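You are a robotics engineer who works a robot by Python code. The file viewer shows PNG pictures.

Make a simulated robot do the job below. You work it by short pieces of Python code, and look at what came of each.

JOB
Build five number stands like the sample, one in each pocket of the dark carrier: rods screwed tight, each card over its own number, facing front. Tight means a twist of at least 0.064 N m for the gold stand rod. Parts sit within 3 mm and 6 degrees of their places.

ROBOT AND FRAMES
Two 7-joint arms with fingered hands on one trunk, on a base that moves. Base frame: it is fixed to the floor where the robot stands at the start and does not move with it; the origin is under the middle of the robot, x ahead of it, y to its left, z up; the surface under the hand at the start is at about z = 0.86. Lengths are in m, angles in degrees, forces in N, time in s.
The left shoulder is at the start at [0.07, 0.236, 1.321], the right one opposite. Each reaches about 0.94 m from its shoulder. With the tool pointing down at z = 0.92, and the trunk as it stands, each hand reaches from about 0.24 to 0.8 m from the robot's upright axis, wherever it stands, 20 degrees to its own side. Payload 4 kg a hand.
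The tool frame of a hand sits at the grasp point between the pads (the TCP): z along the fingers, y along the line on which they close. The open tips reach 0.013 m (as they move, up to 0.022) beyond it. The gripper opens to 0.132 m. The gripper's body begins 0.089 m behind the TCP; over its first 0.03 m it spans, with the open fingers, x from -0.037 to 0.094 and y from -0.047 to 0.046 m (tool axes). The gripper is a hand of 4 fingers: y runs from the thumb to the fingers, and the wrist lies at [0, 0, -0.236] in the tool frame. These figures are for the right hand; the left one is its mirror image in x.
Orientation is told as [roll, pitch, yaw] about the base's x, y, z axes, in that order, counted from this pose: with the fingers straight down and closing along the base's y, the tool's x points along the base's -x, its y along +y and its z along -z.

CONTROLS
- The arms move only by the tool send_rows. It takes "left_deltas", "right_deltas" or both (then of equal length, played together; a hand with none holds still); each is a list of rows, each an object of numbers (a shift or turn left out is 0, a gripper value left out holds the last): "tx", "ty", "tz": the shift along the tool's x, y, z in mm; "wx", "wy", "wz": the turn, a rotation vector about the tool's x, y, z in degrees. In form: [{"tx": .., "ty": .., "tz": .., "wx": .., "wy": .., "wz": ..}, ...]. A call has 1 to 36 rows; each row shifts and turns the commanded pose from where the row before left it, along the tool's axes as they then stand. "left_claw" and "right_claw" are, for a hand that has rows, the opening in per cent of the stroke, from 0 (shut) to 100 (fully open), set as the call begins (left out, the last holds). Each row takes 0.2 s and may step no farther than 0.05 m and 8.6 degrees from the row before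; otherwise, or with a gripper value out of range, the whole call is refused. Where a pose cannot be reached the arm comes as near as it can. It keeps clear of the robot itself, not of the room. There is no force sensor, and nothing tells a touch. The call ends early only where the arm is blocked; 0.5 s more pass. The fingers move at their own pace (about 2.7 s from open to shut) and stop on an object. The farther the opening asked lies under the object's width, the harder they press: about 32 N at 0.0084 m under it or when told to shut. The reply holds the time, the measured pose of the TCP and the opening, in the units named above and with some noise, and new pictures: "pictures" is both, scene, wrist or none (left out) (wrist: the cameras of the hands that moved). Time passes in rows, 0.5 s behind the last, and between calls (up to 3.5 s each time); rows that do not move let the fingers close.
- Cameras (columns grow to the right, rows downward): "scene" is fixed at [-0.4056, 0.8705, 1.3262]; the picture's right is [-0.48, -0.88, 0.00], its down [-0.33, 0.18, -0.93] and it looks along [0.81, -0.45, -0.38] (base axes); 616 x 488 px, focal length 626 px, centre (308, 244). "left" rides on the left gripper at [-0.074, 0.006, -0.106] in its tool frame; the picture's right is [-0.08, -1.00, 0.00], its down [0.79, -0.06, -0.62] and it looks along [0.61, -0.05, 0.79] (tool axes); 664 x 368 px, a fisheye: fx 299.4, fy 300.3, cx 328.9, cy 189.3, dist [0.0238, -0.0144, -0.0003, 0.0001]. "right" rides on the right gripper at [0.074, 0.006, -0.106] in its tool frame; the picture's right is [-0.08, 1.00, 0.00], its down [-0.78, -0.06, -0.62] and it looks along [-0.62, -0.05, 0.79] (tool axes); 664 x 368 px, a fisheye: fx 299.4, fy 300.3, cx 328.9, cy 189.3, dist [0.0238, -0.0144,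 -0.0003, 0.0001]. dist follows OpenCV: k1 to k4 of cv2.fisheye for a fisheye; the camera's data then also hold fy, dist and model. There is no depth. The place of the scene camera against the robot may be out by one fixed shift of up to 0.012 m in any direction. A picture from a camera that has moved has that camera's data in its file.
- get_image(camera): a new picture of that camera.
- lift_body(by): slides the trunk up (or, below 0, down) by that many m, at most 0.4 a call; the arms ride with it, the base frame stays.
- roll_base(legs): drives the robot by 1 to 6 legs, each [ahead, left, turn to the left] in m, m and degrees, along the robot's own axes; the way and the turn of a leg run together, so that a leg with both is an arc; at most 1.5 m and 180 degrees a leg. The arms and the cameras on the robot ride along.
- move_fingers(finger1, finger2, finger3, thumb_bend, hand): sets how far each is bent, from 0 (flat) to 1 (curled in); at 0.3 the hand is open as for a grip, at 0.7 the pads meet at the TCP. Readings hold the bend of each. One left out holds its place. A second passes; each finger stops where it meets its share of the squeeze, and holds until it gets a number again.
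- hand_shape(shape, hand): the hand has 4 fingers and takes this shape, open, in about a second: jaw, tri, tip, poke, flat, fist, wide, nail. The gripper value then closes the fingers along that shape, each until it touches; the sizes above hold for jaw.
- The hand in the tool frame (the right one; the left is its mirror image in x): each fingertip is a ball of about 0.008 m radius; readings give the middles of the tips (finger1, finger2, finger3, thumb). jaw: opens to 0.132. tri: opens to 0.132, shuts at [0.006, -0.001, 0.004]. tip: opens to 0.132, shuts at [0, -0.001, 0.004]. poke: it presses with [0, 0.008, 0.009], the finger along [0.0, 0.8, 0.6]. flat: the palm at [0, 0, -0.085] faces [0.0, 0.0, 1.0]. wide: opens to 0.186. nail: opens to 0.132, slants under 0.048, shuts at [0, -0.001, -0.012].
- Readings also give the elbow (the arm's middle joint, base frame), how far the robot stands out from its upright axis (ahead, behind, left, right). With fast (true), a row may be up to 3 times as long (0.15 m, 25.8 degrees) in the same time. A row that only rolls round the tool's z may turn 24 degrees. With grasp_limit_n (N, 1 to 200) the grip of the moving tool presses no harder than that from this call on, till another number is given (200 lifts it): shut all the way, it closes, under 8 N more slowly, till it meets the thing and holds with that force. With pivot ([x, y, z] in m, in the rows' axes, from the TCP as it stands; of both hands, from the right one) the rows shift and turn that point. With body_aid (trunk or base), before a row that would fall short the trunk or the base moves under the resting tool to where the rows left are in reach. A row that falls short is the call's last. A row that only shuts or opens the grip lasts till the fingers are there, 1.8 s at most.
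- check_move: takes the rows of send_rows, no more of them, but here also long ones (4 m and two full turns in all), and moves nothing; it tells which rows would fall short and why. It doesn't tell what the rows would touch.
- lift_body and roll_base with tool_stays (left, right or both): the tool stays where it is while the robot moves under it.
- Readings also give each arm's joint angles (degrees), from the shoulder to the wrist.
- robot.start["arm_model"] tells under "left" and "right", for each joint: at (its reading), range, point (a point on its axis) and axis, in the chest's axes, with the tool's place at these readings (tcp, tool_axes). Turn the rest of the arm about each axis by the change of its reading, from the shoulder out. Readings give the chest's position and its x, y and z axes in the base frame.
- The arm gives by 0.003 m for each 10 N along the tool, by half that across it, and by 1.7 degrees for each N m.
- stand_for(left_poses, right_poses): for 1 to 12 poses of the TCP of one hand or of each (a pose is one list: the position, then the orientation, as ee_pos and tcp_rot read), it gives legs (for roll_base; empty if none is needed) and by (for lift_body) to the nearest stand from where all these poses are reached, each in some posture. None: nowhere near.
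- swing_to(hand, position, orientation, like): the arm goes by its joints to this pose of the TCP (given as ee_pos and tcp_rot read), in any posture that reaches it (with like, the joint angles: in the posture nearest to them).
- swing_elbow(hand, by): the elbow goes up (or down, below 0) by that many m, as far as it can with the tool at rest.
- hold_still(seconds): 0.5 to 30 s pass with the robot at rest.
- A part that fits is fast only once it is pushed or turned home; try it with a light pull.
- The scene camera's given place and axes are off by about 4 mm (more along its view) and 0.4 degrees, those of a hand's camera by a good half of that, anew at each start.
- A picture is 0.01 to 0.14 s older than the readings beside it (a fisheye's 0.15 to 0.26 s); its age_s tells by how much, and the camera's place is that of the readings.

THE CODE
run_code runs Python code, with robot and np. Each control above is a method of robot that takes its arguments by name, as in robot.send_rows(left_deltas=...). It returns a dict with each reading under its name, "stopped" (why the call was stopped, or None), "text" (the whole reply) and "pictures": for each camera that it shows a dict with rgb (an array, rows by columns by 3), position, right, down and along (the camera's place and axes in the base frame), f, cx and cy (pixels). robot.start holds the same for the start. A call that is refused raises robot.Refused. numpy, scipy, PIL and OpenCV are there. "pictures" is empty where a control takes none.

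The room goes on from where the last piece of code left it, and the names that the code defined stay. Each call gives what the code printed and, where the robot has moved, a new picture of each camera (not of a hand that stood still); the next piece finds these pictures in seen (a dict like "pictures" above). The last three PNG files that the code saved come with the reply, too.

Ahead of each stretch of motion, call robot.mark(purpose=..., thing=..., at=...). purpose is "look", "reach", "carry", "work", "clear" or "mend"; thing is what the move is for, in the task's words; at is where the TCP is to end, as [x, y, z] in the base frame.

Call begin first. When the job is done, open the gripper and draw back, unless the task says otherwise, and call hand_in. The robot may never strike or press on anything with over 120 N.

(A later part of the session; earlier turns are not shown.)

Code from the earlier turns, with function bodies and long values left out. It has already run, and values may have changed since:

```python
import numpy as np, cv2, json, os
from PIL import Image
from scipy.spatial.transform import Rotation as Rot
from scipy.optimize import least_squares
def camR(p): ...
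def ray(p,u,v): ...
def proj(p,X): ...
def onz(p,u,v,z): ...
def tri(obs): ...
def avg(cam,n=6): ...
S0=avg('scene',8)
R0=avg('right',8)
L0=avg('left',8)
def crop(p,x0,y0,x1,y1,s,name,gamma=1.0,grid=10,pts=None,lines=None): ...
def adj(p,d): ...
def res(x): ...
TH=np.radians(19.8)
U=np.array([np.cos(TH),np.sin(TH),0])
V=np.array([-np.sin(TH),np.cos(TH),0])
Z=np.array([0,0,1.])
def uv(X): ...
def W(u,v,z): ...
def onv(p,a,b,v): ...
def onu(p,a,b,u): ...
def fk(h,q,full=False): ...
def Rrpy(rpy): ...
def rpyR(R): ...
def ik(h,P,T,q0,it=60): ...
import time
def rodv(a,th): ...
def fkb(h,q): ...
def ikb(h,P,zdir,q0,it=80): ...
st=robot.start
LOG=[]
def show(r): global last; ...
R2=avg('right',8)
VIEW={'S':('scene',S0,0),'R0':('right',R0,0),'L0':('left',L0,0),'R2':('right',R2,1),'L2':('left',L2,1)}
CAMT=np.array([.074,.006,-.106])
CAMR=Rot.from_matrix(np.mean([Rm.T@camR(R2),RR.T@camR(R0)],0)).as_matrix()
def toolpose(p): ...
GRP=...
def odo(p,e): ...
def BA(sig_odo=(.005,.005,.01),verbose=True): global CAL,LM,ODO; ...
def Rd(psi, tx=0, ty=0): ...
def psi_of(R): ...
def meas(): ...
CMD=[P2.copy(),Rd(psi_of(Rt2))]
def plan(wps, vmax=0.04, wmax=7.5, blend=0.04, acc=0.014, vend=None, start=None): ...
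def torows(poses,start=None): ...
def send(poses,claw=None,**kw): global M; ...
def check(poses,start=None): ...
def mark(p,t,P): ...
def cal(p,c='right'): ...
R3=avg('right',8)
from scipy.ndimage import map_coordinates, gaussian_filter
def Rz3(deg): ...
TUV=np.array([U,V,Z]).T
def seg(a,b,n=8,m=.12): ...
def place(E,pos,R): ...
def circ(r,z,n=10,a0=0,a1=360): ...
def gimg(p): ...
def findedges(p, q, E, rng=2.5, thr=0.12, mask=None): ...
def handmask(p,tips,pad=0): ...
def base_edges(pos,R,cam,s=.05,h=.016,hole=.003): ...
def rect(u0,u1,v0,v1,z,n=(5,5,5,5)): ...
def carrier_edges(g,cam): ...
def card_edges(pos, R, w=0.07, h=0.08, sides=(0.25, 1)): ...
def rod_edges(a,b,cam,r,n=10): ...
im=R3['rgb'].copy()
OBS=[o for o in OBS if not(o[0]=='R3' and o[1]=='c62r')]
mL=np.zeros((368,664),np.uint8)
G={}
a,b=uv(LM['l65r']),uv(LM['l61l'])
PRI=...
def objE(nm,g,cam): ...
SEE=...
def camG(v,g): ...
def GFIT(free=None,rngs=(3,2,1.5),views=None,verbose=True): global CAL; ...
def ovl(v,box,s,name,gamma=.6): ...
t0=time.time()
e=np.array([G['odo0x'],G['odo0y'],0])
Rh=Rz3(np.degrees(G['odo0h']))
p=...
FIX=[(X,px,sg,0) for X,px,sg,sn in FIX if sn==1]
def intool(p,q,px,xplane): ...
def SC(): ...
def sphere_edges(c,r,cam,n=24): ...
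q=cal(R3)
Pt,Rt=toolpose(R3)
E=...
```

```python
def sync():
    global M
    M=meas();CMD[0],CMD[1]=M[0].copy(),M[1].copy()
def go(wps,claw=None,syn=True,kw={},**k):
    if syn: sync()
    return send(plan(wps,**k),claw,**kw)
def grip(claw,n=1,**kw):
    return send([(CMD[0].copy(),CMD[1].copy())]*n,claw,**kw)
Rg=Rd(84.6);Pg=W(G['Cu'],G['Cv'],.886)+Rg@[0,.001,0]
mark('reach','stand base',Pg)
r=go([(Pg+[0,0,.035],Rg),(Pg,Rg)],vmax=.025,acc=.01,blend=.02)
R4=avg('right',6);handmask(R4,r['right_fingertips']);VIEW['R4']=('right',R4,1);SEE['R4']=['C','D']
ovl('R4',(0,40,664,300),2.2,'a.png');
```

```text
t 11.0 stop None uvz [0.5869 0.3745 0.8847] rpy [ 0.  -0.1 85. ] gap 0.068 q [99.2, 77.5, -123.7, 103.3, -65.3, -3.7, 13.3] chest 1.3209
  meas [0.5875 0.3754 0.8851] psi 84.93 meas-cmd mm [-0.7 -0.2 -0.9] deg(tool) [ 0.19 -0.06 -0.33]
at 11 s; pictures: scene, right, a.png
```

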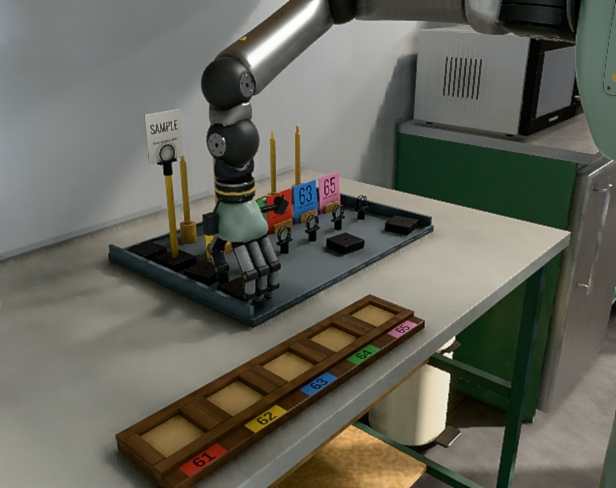

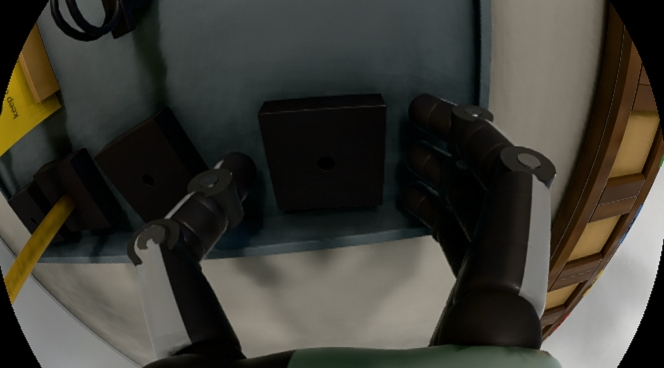

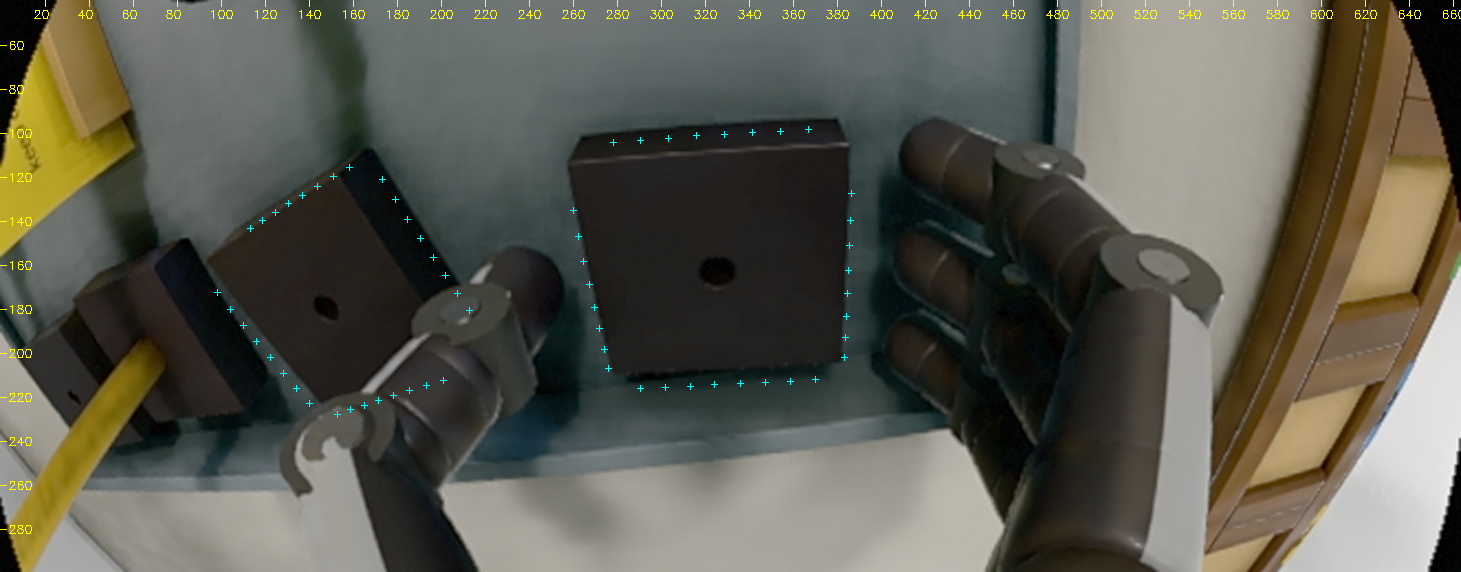

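```python
_objE=objE;_cache={}
def deps(nm):
    if nm=='car': return('cu','cv','cz','cyaw','pk','pd','pitch','l0','lw','lz')
    if nm in 'ABCDE': return(nm+'u',nm+'v',nm+'yaw','bz','bs','bh')
    if nm[0]=='k': return(nm+'u',nm+'v',nm+'yaw','kz','kw')
    return(nm+'u',nm+'v','rr')
def objE(nm,g,cam):
    key=(nm,tuple(g[k] for k in deps(nm)),tuple(cam))
    if key not in _cache:
        if len(_cache)>20000:_cache.clear()
        _cache[key]=_objE(nm,g,cam)
    return _cache[key]
SEE['S']=['car','A','B','k62','k64','k61','k63','k65','r1','r2','r3','r5'];SEE['R3']=['car','C','D','k62'];SEE['R4']=['C','D']
G['bz']=.8825;G['bs']=.051
t0=time.time();GFIT(free=['Cu','Cv','Du','Dv','bz','bs'],views=['R3','R4'],rngs=(5,3),verbose=True)
GFIT(free=[k for k in G if k[0]!='E' and k[:2]!='r4'],rngs=(3,2,1.5));print(time.time()-t0)
ovl('R4',(0,40,664,300),2.2,'a.png');
```

```text
R3  car:46/0.13 C:32/0.39 D:32/0.17 k62:11/0.14
R4  C:31/0.38 D:14/0.28
Cu=589.8±0.1  Cv=377.8±0.2  Du=685.0±0.2  Dv=370.9±0.2  bz=879.6±0.3  bs=53.4±0.1
S  car:170/0.12 A:32/0.29 B:32/0.18 k62:20/0.20 k64:19/0.11 k61:17/0.12 k63:20/0.24 k65:20/0.29 r1:20/0.07 r2:20/0.08 r3:20/0.10 r5:20/0.10
R0  A:31/0.07 B:31/0.12 k62:20/0.16 k64:20/0.16 k65:14/0.16 r1:20/0.04 r2:20/0.07
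L0  car:112/0.17
R2  car:94/0.09
R3  car:46/0.13 C:32/0.36 D:32/0.15 k62:11/0.16
R4  C:30/0.39 D:8/0.15
scene0=-9.8±2.4  scene1=1.4±1.2  scene2=-16.3±1.4  scene3=-4.5±1.1  scene4=-2.3±1.6  scene5=0.7±1.3  right0=-0.7±0.9  right1=3.9±1.1  right2=-2.6±0.9  right3=-0.7±1.1  right4=-3.0±0.9  right5=-3.0±0.6  left0=-2.2±1.4  left1=4.8±1.5  left2=0.4±1.2  left3=-1.0±2.8  left4=-0.3±2.5  left5=-2.7±1.8  Au=565.3±1.3  Av=-45.3±1.2  Ayaw=10.5±0.4  Bu=590.1±1.1  Bv=107.7±1.1  Byaw=-7.3±0.5  Cu=589.8±0.8  Cv=376.7±1.0  Cyaw=-5.3±0.2  Du=683.3±0.9  Dv=370.2±0.9  Dyaw=11.2±0.3  bz=886.5±1.2  bs=51.6±0.1  bh=17.2±0.3  cu=382.1±0.8  cv=482.5±0.9  cz=878.5±1.1  cyaw=-0.6±0.1  pk=53.1±0.2  pd=4.5±0.3  pitch=90.2±0.1  l0=-61.8±0.1  lw=25.2±0.1  lz=-0.6±0.2  k62u=745.8±1.0  k62v=281.9±1.0  k62yaw=1.1±0.4  k64u=747.2±1.1  k64v=201.6±1.1  k64yaw=1.1±0.4  k61u=748.6±1.5  k61v=120.9±1.5  k61yaw=-1.0±0.7  k63u=750.7±1.6  k63v=41.2±1.6  k63yaw=-0.3±0.9  k65u=752.5±1.4  k65v=-38.6±1.1  k65yaw=1.6±0.8  kz=950.7±1.3  kw=71.2±0.3  r1u=838.2±1.0  r1v=284.2±1.0  r2u=839.6±1.1  r2v=204.0±1.1  r3u=838.6±7.3  r3v=126.0±6.6  r5u=850.8±6.9  r5v=-43.3±7.4  rr=5.7±0.1  odo0x=3.0±2.2  odo0y=0.2±1.5  odo0h=4.7±1.8
17.32338523864746
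at 11 s; pictures: a.png
```

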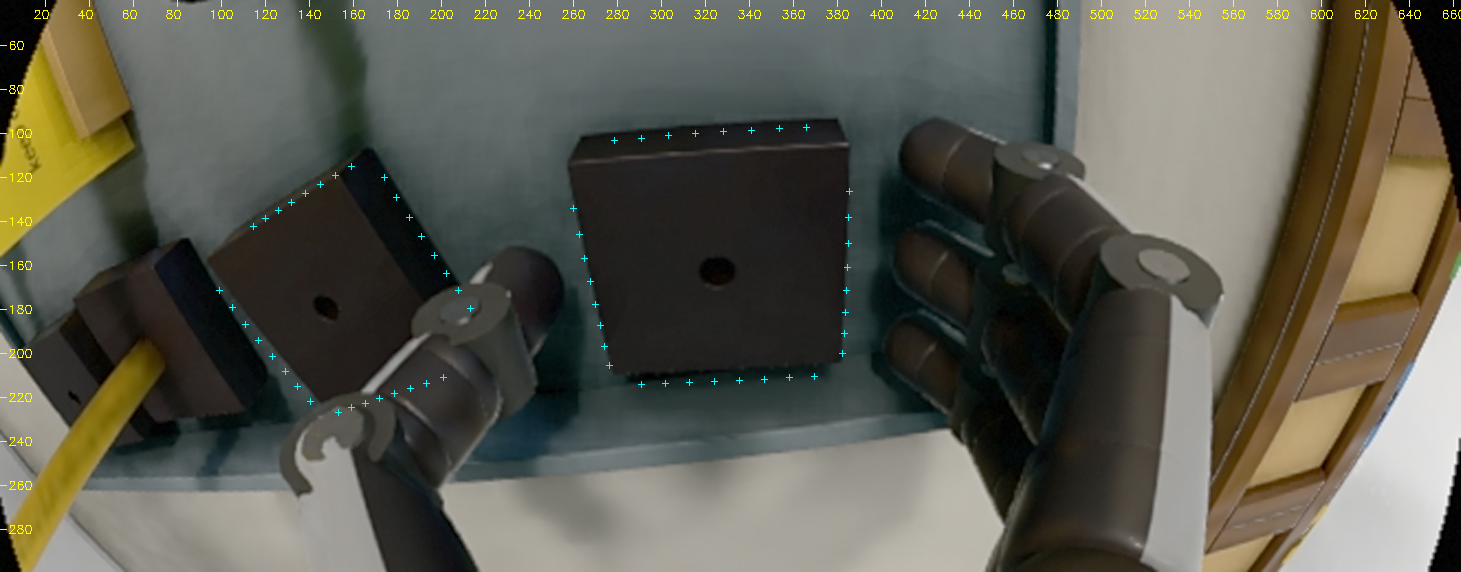

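```python
ps=[robot.get_image(camera='right')['pictures']['right'] for i in range(4)]
for p in ps+[R4,seen['right']]: 
    P_,R_=toolpose(p);print(uv(P_),np.round(rpyR(Rot.from_euler('z',-TH).as_matrix()@R_),2),p['age_s'])
R5=avg('right',6)
print(np.abs(R5['frgb']-R4['frgb']).mean())
print(cv2.phaseCorrelate(R5['frgb'].mean(2)[60:240,100:420].copy(),R4['frgb'].mean(2)[60:240,100:420].copy()))
print(open('now.json').read()[:600]); print(sorted(os.listdir('pics'))[-5:])
def chestfk(r):
    P,T=fk('right',r['right_joint angles']);A=np.array(r['chest axes']).T
    return np.array(r['chest position'])+A@P,A@T
for r,p in((st,R0),(LOG[0],R2),(LOG[1],R3),(LOG[2],R4)):
    print(uv(chestfk(r)[0]),uv(np.array(r['right_ee_pos'])),uv(toolpose(p)[0]),r['robot x, y, heading'],r['chest position'])
```

```text
[0.5875 0.3754 0.8851] [-0.19 -0.06 84.93] 0.204
[0.5875 0.3754 0.8851] [-0.19 -0.06 84.93] 0.204
[0.5875 0.3754 0.8851] [-0.19 -0.06 84.93] 0.204
[0.5875 0.3754 0.8851] [-0.19 -0.06 84.93] 0.204
[0.5875 0.3754 0.8851] [-0.19 -0.06 84.93] 0.204
[0.5875 0.3754 0.8851] [-0.19 -0.06 84.93] 0.204
1.4907495
((-0.008296669381593347, 0.0010007448897226823), 1.0045824448929892)
{"scene": "pics/092_scene", "right": "pics/092_right", "left": "pics/092_left"}
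['100_right.png', '101_right.json', '101_right.png', '102_right.json', '102_right.png']
[ 0.5465 -0.1122  1.1223] [ 0.5494 -0.1101  1.1201] [ 0.5488 -0.1093  1.1198] [0.0036, 0.0009, 0.1] [0.0048, 0.0028, 1.3206]
[0.083  0.6591 1.1227] [0.0817 0.6632 1.1199] [0.0823 0.6639 1.1203] [-0.0316, 0.1039, 94.0] [-0.0316, 0.1086, 1.3211]
[0.5878 0.3669 0.9781] [0.5853 0.3693 0.9774] [0.587  0.3709 0.9775] [-0.0316, 0.1039, 93.9] [-0.0272, 0.1087, 1.3211]
[0.5881 0.3726 0.8865] [0.5869 0.3745 0.8847] [0.5875 0.3754 0.8851] [-0.0316, 0.1039, 93.9] [-0.0273, 0.1088, 1.3209]
at 11 s; pictures: none, as the robot has not moved
```

```python
def fit(p,q,fn,x0,sig,rngs=(4,2.5,1.5),mask=None,thr=.12,pr=None):
    # fn(x)->edges; p,q may be lists of pictures and cameras, then fn(x,q)
    ps,qs=(p,q) if isinstance(p,list) else([p],[q]);x=np.array(x0,float);x0=x.copy();sig=np.array(sig,float)
    for rng in rngs:
        D=[findedges(a,b,fn(x,b),rng,thr,mask) for a,b in zip(ps,qs)]
        rs=lambda x:[((proj(b,fn(x,b)[ix,:3])-px)*n).sum(1) for b,(ix,px,n) in zip(qs,D)]
        sol=least_squares(lambda x:np.r_[np.concatenate(rs(x))/.35,(x-x0)/sig],x,x_scale=sig,loss='cauchy',f_scale=1.5);x=sol.x
    sd=np.sqrt(np.diag(np.linalg.pinv(sol.jac.T@sol.jac)))
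    if pr: print(pr,np.round(x,4),'sd',np.round(sd,4),[(len(d),round(float(np.median(np.abs(d))),2)) for d in rs(x) if len(d)])
    return x,sd
def base2(pos,R,cam,s,h=.016,hole=.003):
    return base_edges(pos,R,cam,s,h,hole)
cals={'none':np.zeros(6),'first':np.array([-.5,1.5,-1.4,-2.1,-3,-2.6])/1000}
for cn,cc in cals.items():
  for v in('R3','R4'):
    p=VIEW[v][1];q=adj(p,cc)
    fn=lambda x,q:base2(W(x[0],x[1],x[2]),TUV@Rz3(x[3]),q['position'],.052,x[4],x[5])
    hp={'R3':(327.5,101.5),'R4':(325.3,162.5)}[v]
    x0=uv(onz(q,*hp,.884))
    x,sd=fit(p,q,fn,[*x0,-5,.016,.003],[.01,.01,.01,5,.003,.001],pr=cn+v)
    E=fn(x,q);crop(p,240,50,410,230,6,'a.png' if v=='R3' else 'b.png',.5,pts=proj(q,E[:,:3]))
```

```text
noneR3 [ 0.5878  0.3741  0.884  -5.3319  0.013   0.0036] sd [0.0001 0.0003 0.0005 0.2368 0.0008 0.0001] [(40, 0.14)]
noneR4 [ 0.5882  0.3729  0.8806 -5.4846  0.0139  0.0036] sd [0.     0.0002 0.0002 0.1502 0.0003 0.0001] [(40, 0.13)]
firstR3 [ 0.5891  0.3748  0.8862 -5.2913  0.013   0.0036] sd [0.0001 0.0003 0.0005 0.2378 0.0008 0.0001] [(40, 0.13)]
firstR4 [ 0.5892  0.3733  0.8828 -5.4307  0.0139  0.0036] sd [0.0001 0.0002 0.0002 0.1512 0.0004 0.0001] [(40, 0.14)]
at 11 s; pictures: a.png, b.png
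```

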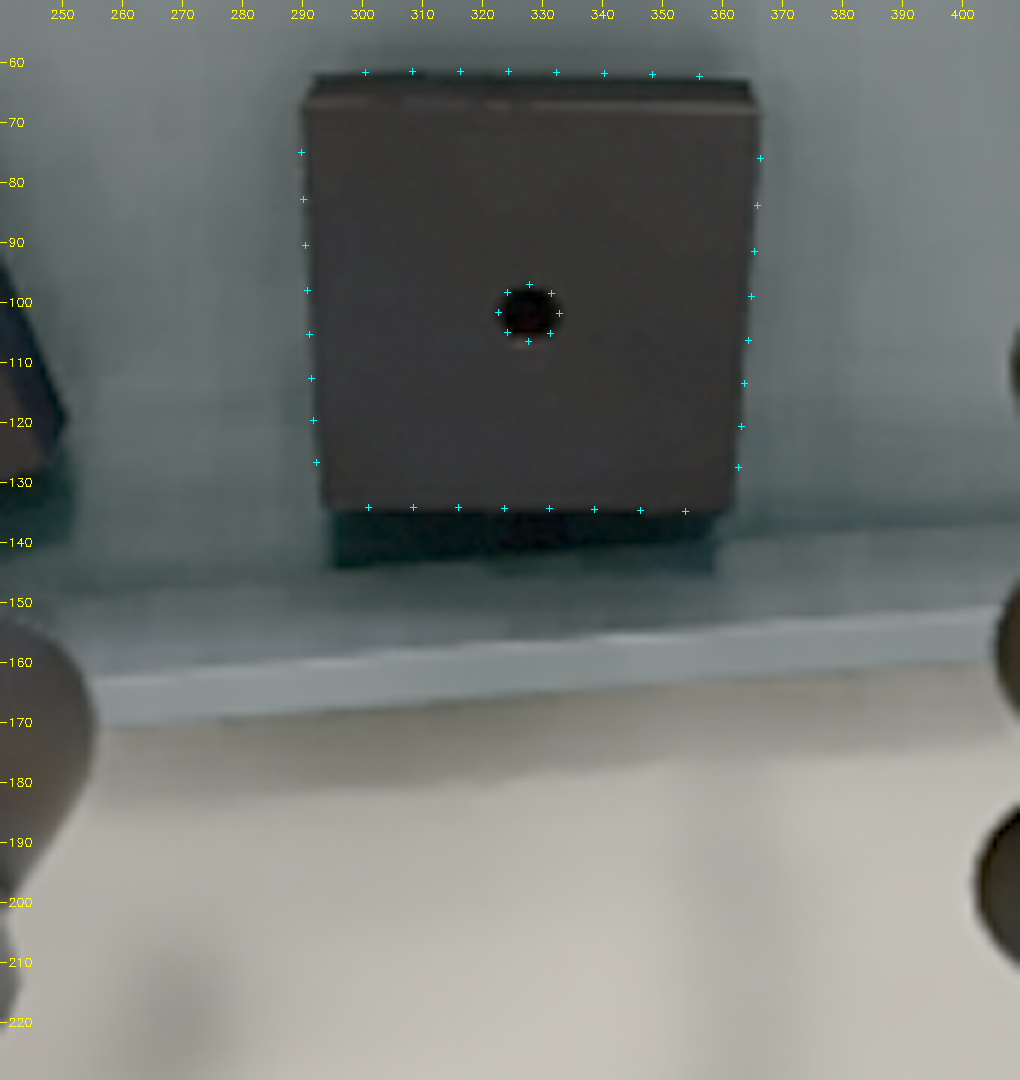

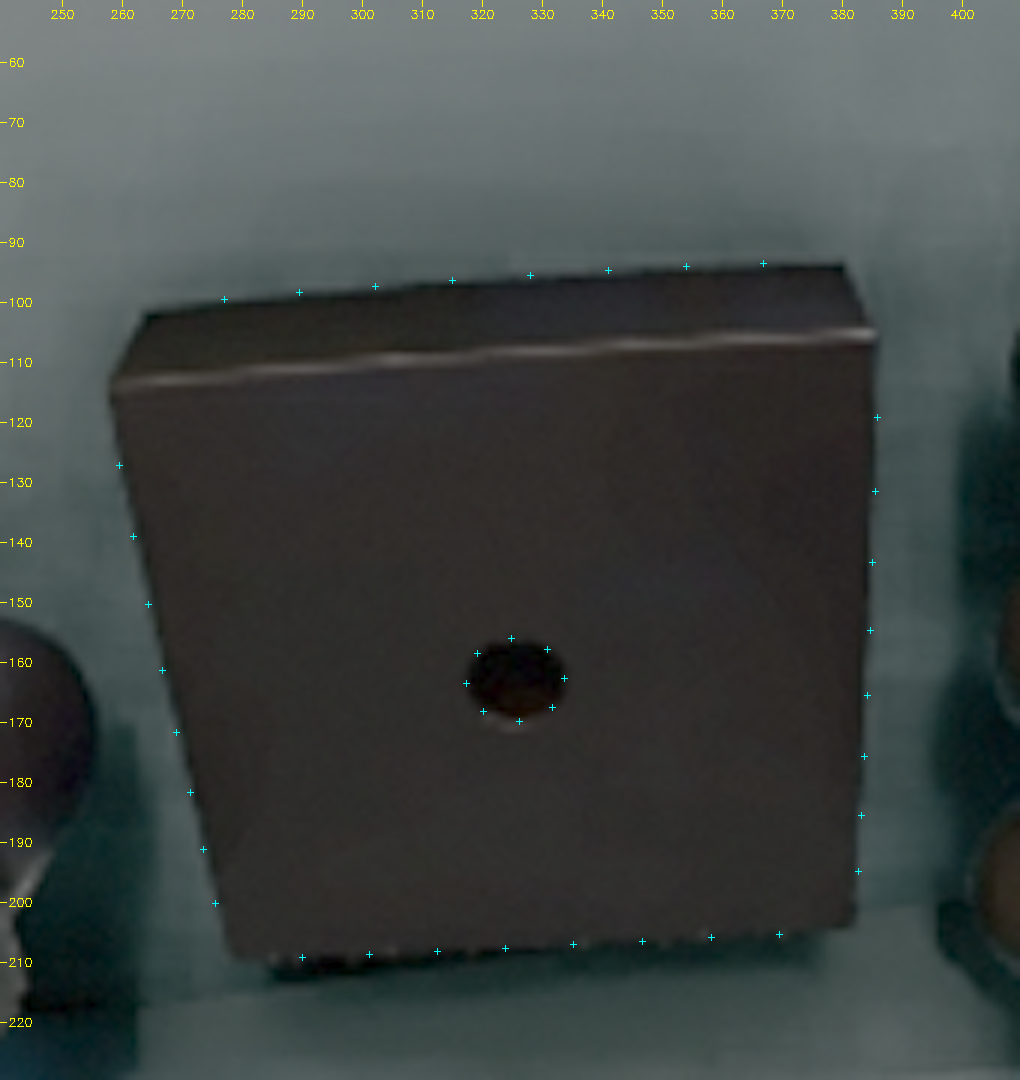

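```python
print([ (l['right_fingertips']) for l in LOG])
def toolcam(p,cc):
    # camera in the tool frame
    q=dict(p);q['position']=CAMT.copy();q['right'],q['down'],q['along']=CAMR.T;return adj(q,cc)
def tiparc(c,r,cam,axis,n=14,half=75):
    d=c-cam;L=np.linalg.norm(d);d/=L;a=axis-d*(axis@d);a/=np.linalg.norm(a);b=np.cross(d,a);t=np.radians(np.linspace(-half,half,n))[:,None]
    return np.c_[c-d*r*r/L+r*np.sqrt(1-r*r/L/L)*(np.cos(t)*a+np.sin(t)*b),-np.sin(t)*a+np.cos(t)*b]
TIPV=[(R2,np.array(LOG[0]['right_fingertips']),[0,3],[np.array([0,0,1.]),np.array([0,0,1.])]),(R0,np.array(st['right_fingertips']),[0,3],[np.array([0,0,1.]),np.array([0,0,1.])]),(R3,np.array(LOG[1]['right_fingertips']),[0,1,2,3],[np.array([0,-.5,.85])]*3+[np.array([0,.2,1.])])]
nomask=np.zeros((368,664),bool)
def tipE(tv,cc,rf,rt):
    p,tp,ix,ax=tv;q=toolcam(p,cc);return q,np.vstack([tiparc(tp[i],rt if i==3 else rf,q['position'],a) for i,a in zip(ix,ax)])
x=np.r_[cals['first'],.0076,.009]
for rng in(3,2,1.5):
    D=[findedges(tv[0],*tipE(tv,x[:6],x[6],x[7]),rng,.12,nomask) for tv in TIPV]
    def rs(x):
        o=[]
        for tv,(ix,px,n) in zip(TIPV,D):
            q,E=tipE(tv,x[:6],x[6],x[7]);o.append(((proj(q,E[ix,:3])-px)*n).sum(1))
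        return o
    sol=least_squares(lambda x:np.r_[np.concatenate(rs(x))/1.5,x[:3]/.002,x[3:6]/.003],x,x_scale=1e-3,loss='soft_l1');x=sol.x
print(x*1000,np.sqrt(np.diag(np.linalg.inv(sol.jac.T@sol.jac)))*1000,[np.abs(r).mean() for r in rs(x)])
cals['tips']=x[:6].copy()
for tv,nm in zip(TIPV[::2],'ab'):
    q,E=tipE(tv,x[:6],x[6],x[7]);crop(tv[0],140,80,530,230,4,nm+'.png',.6,20,pts=proj(q,E[:,:3]))
for v in('R3','R4'):
    p=VIEW[v][1];q=adj(p,cals['tips']);hp={'R3':(327.5,101.5),'R4':(325.3,162.5)}[v]
    fit(p,q,fn,[*uv(onz(q,*hp,.883)),-5,.014,.0035],[.01,.01,.01,5,.003,.001],pr=v)
```

```text
[[[0.0231, 0.0739, 0.0053], [-0.0006, 0.0743, 0.0051], [-0.0228, 0.0732, 0.0042], [0.0003, -0.0743, 0.0043]], [[0.0235, 0.0419, 0.0047], [0.0, 0.0417, 0.0052], [-0.0236, 0.0425, 0.0053], [0.0002, -0.0441, 0.0028]], [[0.0235, 0.0419, 0.0047], [0.0, 0.0417, 0.0052], [-0.0236, 0.0425, 0.0053], [0.0002, -0.0441, 0.0028]]]
[-1.1362  1.4951 -0.9932 -0.9185  2.5665  0.6602  7.6497  8.984 ] [0.6531 0.4659 0.4085 3.0889 3.832  2.2897 0.2118 0.2576] [np.float64(0.453688649483128), np.float64(0.37891807861318705), np.float64(0.6329813915529798)]
R3 [ 0.5884  0.3748  0.8858 -5.2872  0.013   0.0036] sd [0.0001 0.0003 0.0005 0.2362 0.0008 0.0001] [(40, 0.14)]
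R4 [ 0.5891  0.3735  0.8823 -5.4489  0.0139  0.0036] sd [0.     0.0002 0.0002 0.1507 0.0003 0.0001] [(40, 0.14)]
at 11 s; pictures: a.png, b.png
```

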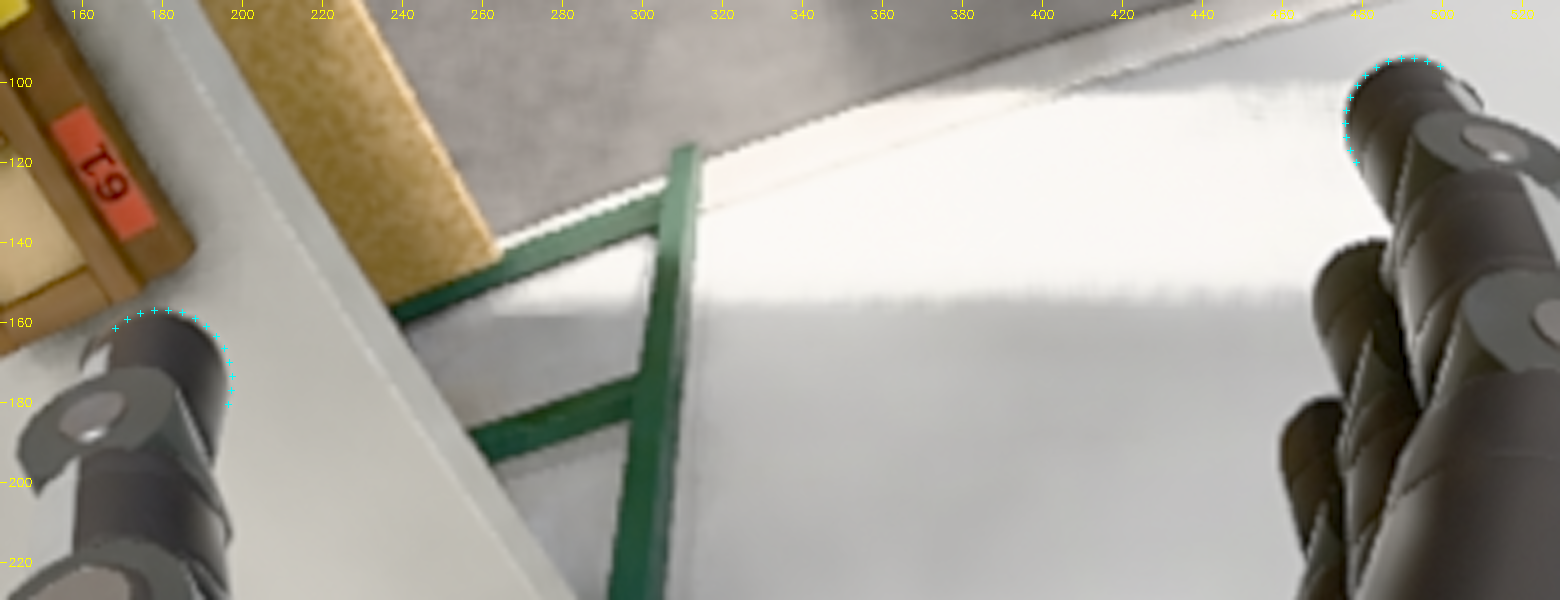

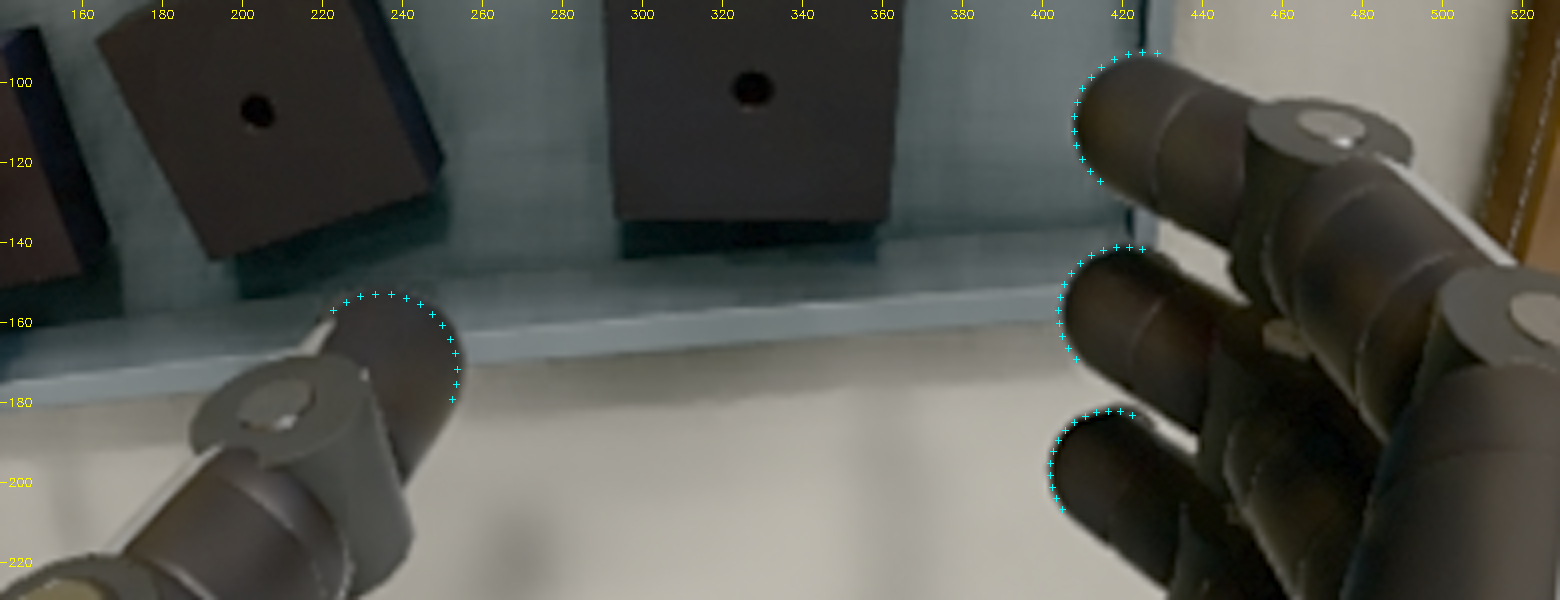

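```python
for j in range(6): G[f'right{j}']=np.array([-.9,1.5,-1.1,-1.5,-.5,-1.5])[j]/1000
CAL['right']=np.array([G[f'right{j}'] for j in range(6)])
Rg=Rd(84.6,-1.7);Pg=W(.5891,.3737,.8826)+Rg@[0,.001,0]
r=go([(Pg,Rg)],vmax=.02,acc=.01)
r=grip(0,grasp_limit_n=20)
print(r['right_fingertips'],r['right_bend'])
R5=avg('right',4);crop(R5,180,60,500,240,4,'a.png',.5,20);
```

```text
t 11.8 stop None uvz [0.5886 0.3747 0.8826] rpy [ 1.7 -0.1 84.6] gap 0.0677 q [98.7, 78.0, -123.5, 102.1, -64.4, -1.8, 12.1] chest 1.3209
  meas [0.588  0.3751 0.8826] psi 84.58 meas-cmd mm [-0.1  1.3  0. ] deg(tool) [-0.06 -0.29  0.02]
t 14.1 stop None uvz [0.5888 0.3747 0.8826] rpy [ 1.7 -0.2 84.5] gap 0.0474 q [98.7, 78.1, -123.5, 102.1, -64.4, -1.8, 12.1] chest 1.3209
  meas [0.5882 0.3751 0.8825] psi 84.54 meas-cmd mm [ 0.1  1.3 -0.1] deg(tool) [ 0.02 -0.28  0.06]
[[0.0226, 0.0314, 0.0049], [-0.0007, 0.0315, 0.0054], [-0.0237, 0.0311, 0.0056], [-0.0001, -0.0321, 0.0032]] [0.56, 0.56, 0.56, 0.55]
at 16 s; pictures: scene, right, a.png
```

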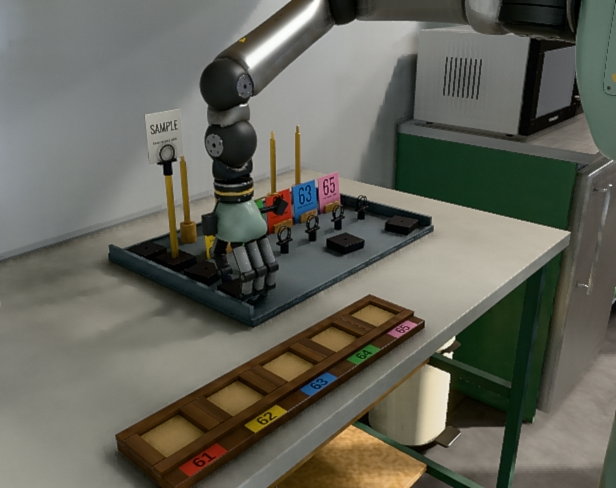

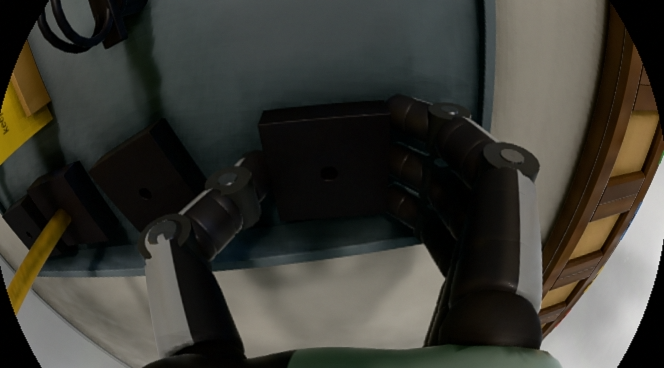

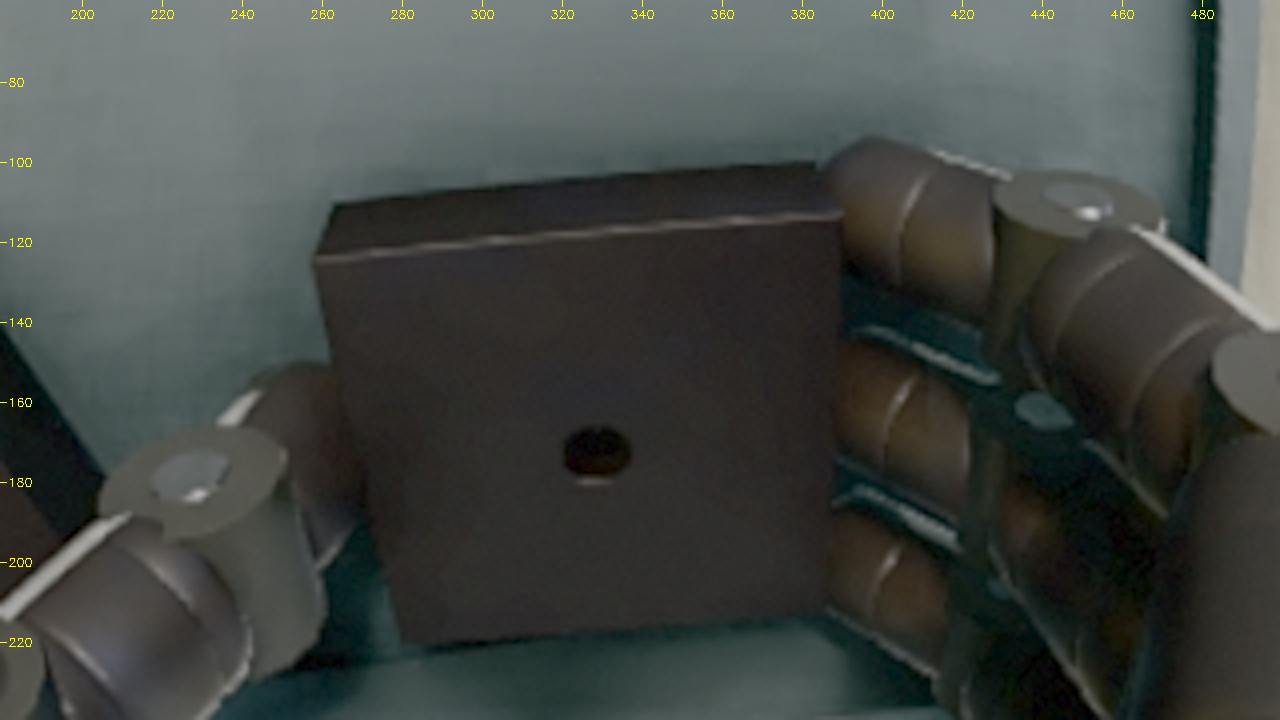

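```python
def pocket(k,z=0): # k = 61..65
    return W(G['cu'],G['cv'],z)+TUV@Rz3(G['cyaw']*1000)@[0,(63-k)*G['pitch'],0]
sync();Rp=Rd(89.4,-1.7);Pp=pocket(61,.918)+Rp@[0,.0004,0]
pl=plan([(CMD[0]+[0,0,.065],CMD[1]),(Pp+[0,0,.03],Rp),(Pp,Rp)],vmax=.04,blend=.03,acc=.012)
check(pl)
mark('carry','stand base to pocket 61',pocket(61,.893))
r=send(pl)
R6=avg('right',6);S6=avg('scene',4);handmask(R6,r['right_fingertips'])
crop(R6,180,0,500,260,4,'a.png',.6,20);crop(S6,100,330,300,488,6,'b.png',.6,20);
```

```text
15 rows: every row is in reach
right fingertips at the last pose, as now bent (base frame): [[0.115, 0.72, 0.915], [0.107, 0.742, 0.915], [0.1, 0.763, 0.915], [0.168, 0.763, 0.915]]
t 25.2 stop None uvz [0.3842 0.6598 0.9175] rpy [ 2.   0.2 89. ] gap 0.0 q [93.7, 24.6, -115.3, 68.1, -67.9, 13.5, 30.1] chest 1.3176
  meas [0.3826 0.6615 0.9188] psi 89.43 meas-cmd mm [-1.1 -1.4  0.7] deg(tool) [-0.25  0.16 -0.03]
at 30 s; pictures: scene, right, a.png, b.png
```

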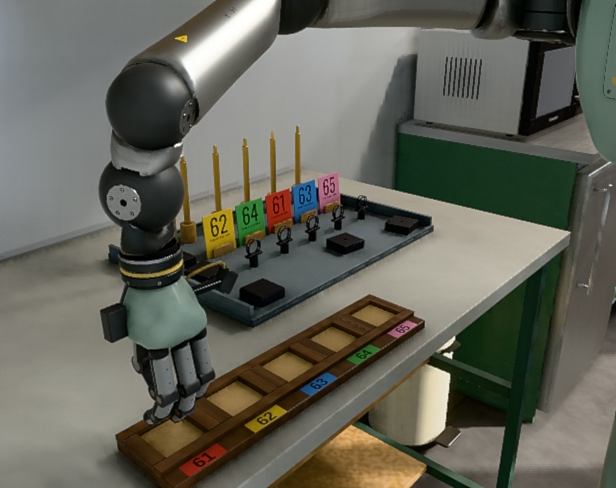

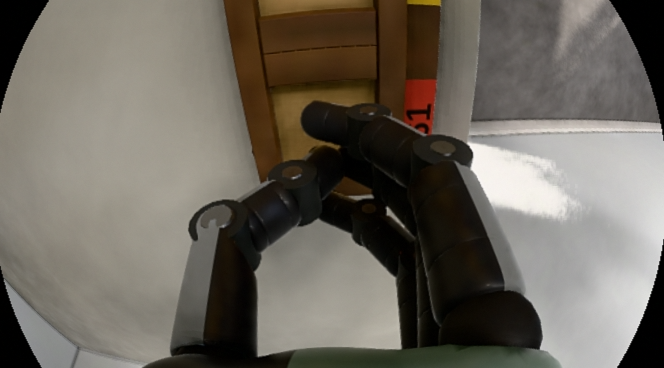

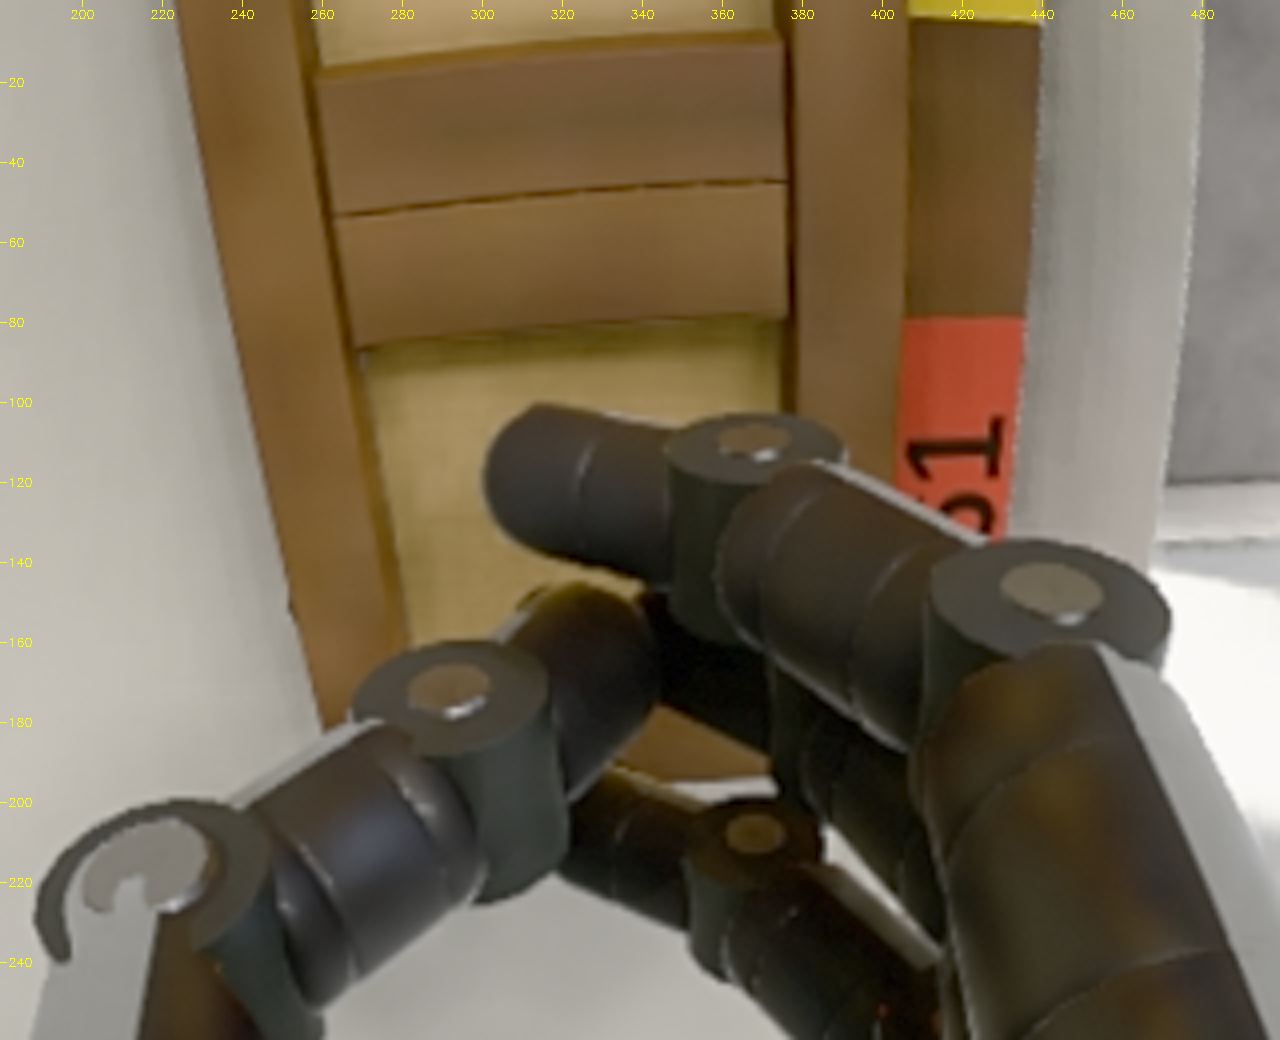

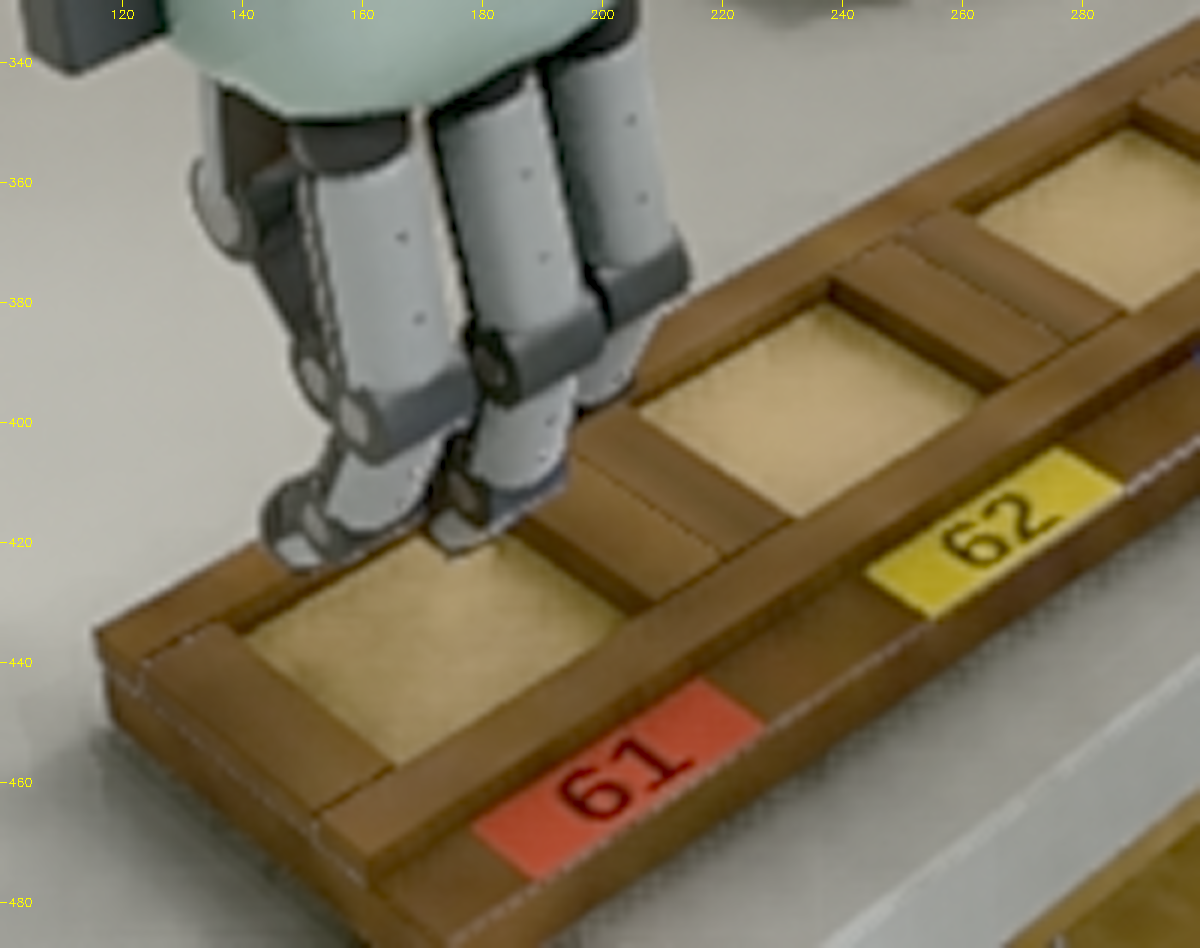

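```python
S6=avg('scene',10)
a=crop(S6,200,250,310,330,10,'a.png',.45)
crop(S0,200,250,310,330,10,'b.png',.45);
print(r['right_fingertips'],r['right_bend'])
print(r['text'])
```

```text
[[0.0232, -0.0044, 0.0013], [0.0008, 0.0098, 0.0073], [-0.0229, -0.0045, 0.0006], [0.0001, -0.0013, 0.0008]] [0.76, 0.68, 0.75, 0.7]
clock: 25.2
left_ee_pos: [-0.5006, 0.4072, 1.1398]
left_tcp_rot: [-0.1, 0.2, 93.7]
left_finger_gap: 0.1319
left_shape: jaw
left_bend: [0.3, 0.3, 0.3, 0.3]
left_fingertips: [[-0.0231, 0.0733, 0.0048], [-0.0002, 0.0736, 0.0051], [0.023, 0.074, 0.0042], [0.0003, -0.0754, 0.0042]]
left_joint angles: [13.7, 126.9, -12.0, 130.5, -68.0, 29.4, -142.1]
left_elbow: [-0.5487, 0.1212, 1.5215]
right_ee_pos: [0.138, 0.7509, 0.9175]
right_tcp_rot: [2.0, 0.2, 108.8]
right_finger_gap: 0.0
right_shape: jaw
right_bend: [0.76, 0.68, 0.75, 0.7]
right_fingertips: [[0.0232, -0.0044, 0.0013], [0.0008, 0.0098, 0.0073], [-0.0229, -0.0045, 0.0006], [0.0001, -0.0013, 0.0008]]
right_joint angles: [93.7, 24.6, -115.3, 68.1, -67.9, 13.5, 30.1]
right_elbow: [0.3004, 0.5259, 1.3236]
right joints allow a turn about the tool's z of: [150.0, -220.0]
trunk travel left (down, up): [-0.8, 0.14]
robot x, y, heading: [-0.0316, 0.1039, 93.9]
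stands out: [0.69, 0.288, 0.602, 0.437]
chest position: [-0.0289, 0.1093, 1.3176]
chest axes: [[-0.0666, 0.9978, -0.003], [-0.9978, -0.0666, -0.0008], [-0.001, 0.003, 1.0]]
at 35 s; pictures: a.png, b.png
```

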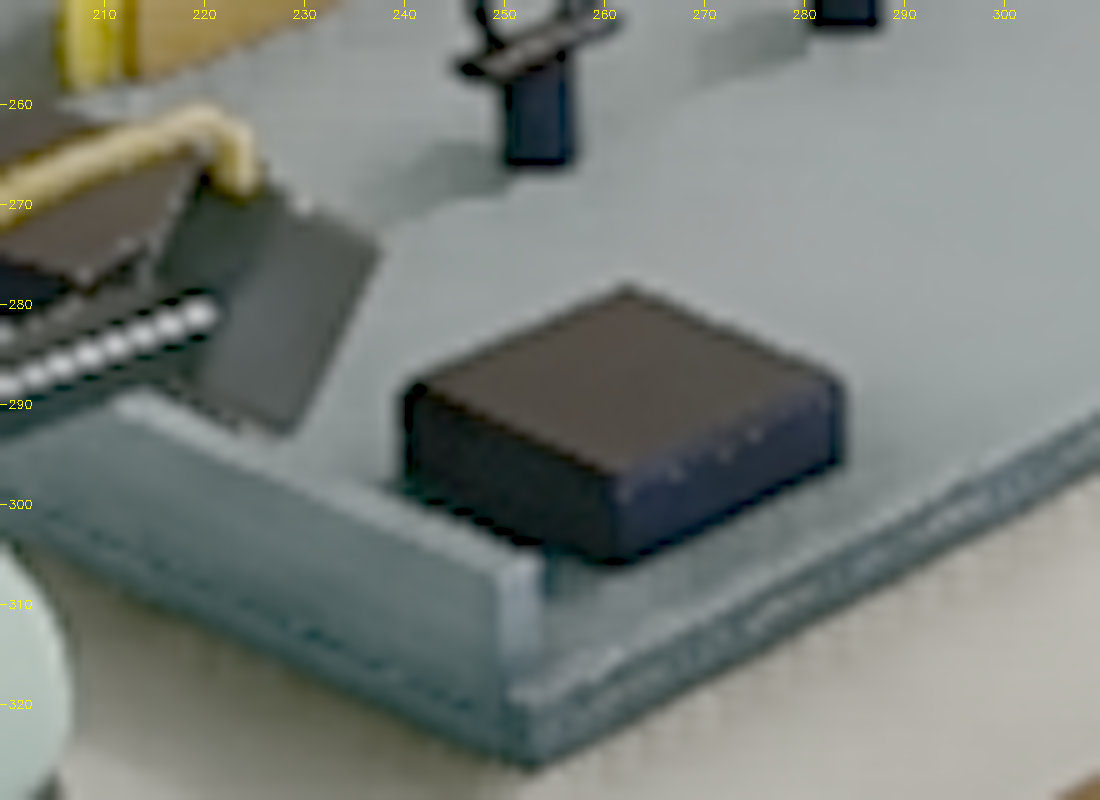

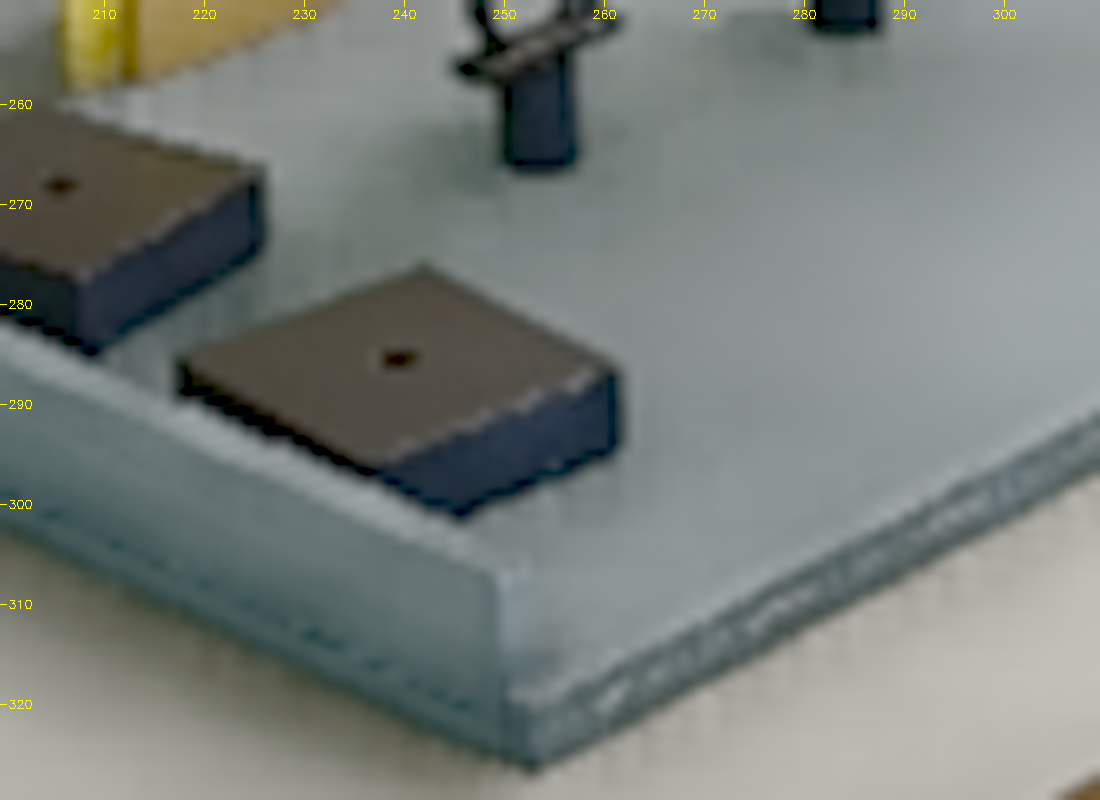

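```python
fs=sorted([f for f in os.listdir('pics') if f.endswith('.png')],key=lambda f:int(f.split('_')[0]))
print(fs[-45:])
rs_=[f for f in fs if 'right' in f][-22:]
ims=[]
for f in rs_:
    im=np.array(Image.open('pics/'+f))[80:240,200:480,:3];im=(255*(im/255.)**.5).astype(np.uint8).copy();cv2.putText(im,f,(2,12),0,.45,(255,255,0),1);ims.append(im)
while len(ims)%5: ims.append(ims[0]*0)
Image.fromarray(np.vstack([np.hstack(ims[i:i+5]) for i in range(0,len(ims),5)])).save('a.png')
```

```text
['093_right.png', '094_right.png', '095_right.png', '096_right.png', '097_right.png', '098_right.png', '099_right.png', '100_right.png', '101_right.png', '102_right.png', '103_right.png', '105_right.png', '107_right.png', '108_right.png', '109_right.png', '110_right.png', '111_right.png', '112_scene.png', '112_right.png', '112_left.png', '113_right.png', '116_right.png', '117_right.png', '118_right.png', '119_right.png', '120_right.png', '121_right.png', '122_right.png', '123_scene.png', '124_scene.png', '125_scene.png', '126_scene.png', '127_left.png', '127_scene.png', '127_right.png', '128_scene.png', '129_scene.png', '130_scene.png', '131_scene.png', '132_scene.png', '133_scene.png', '134_scene.png', '135_scene.png', '136_scene.png', '137_scene.png']
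at 35 s; pictures: a.png
```

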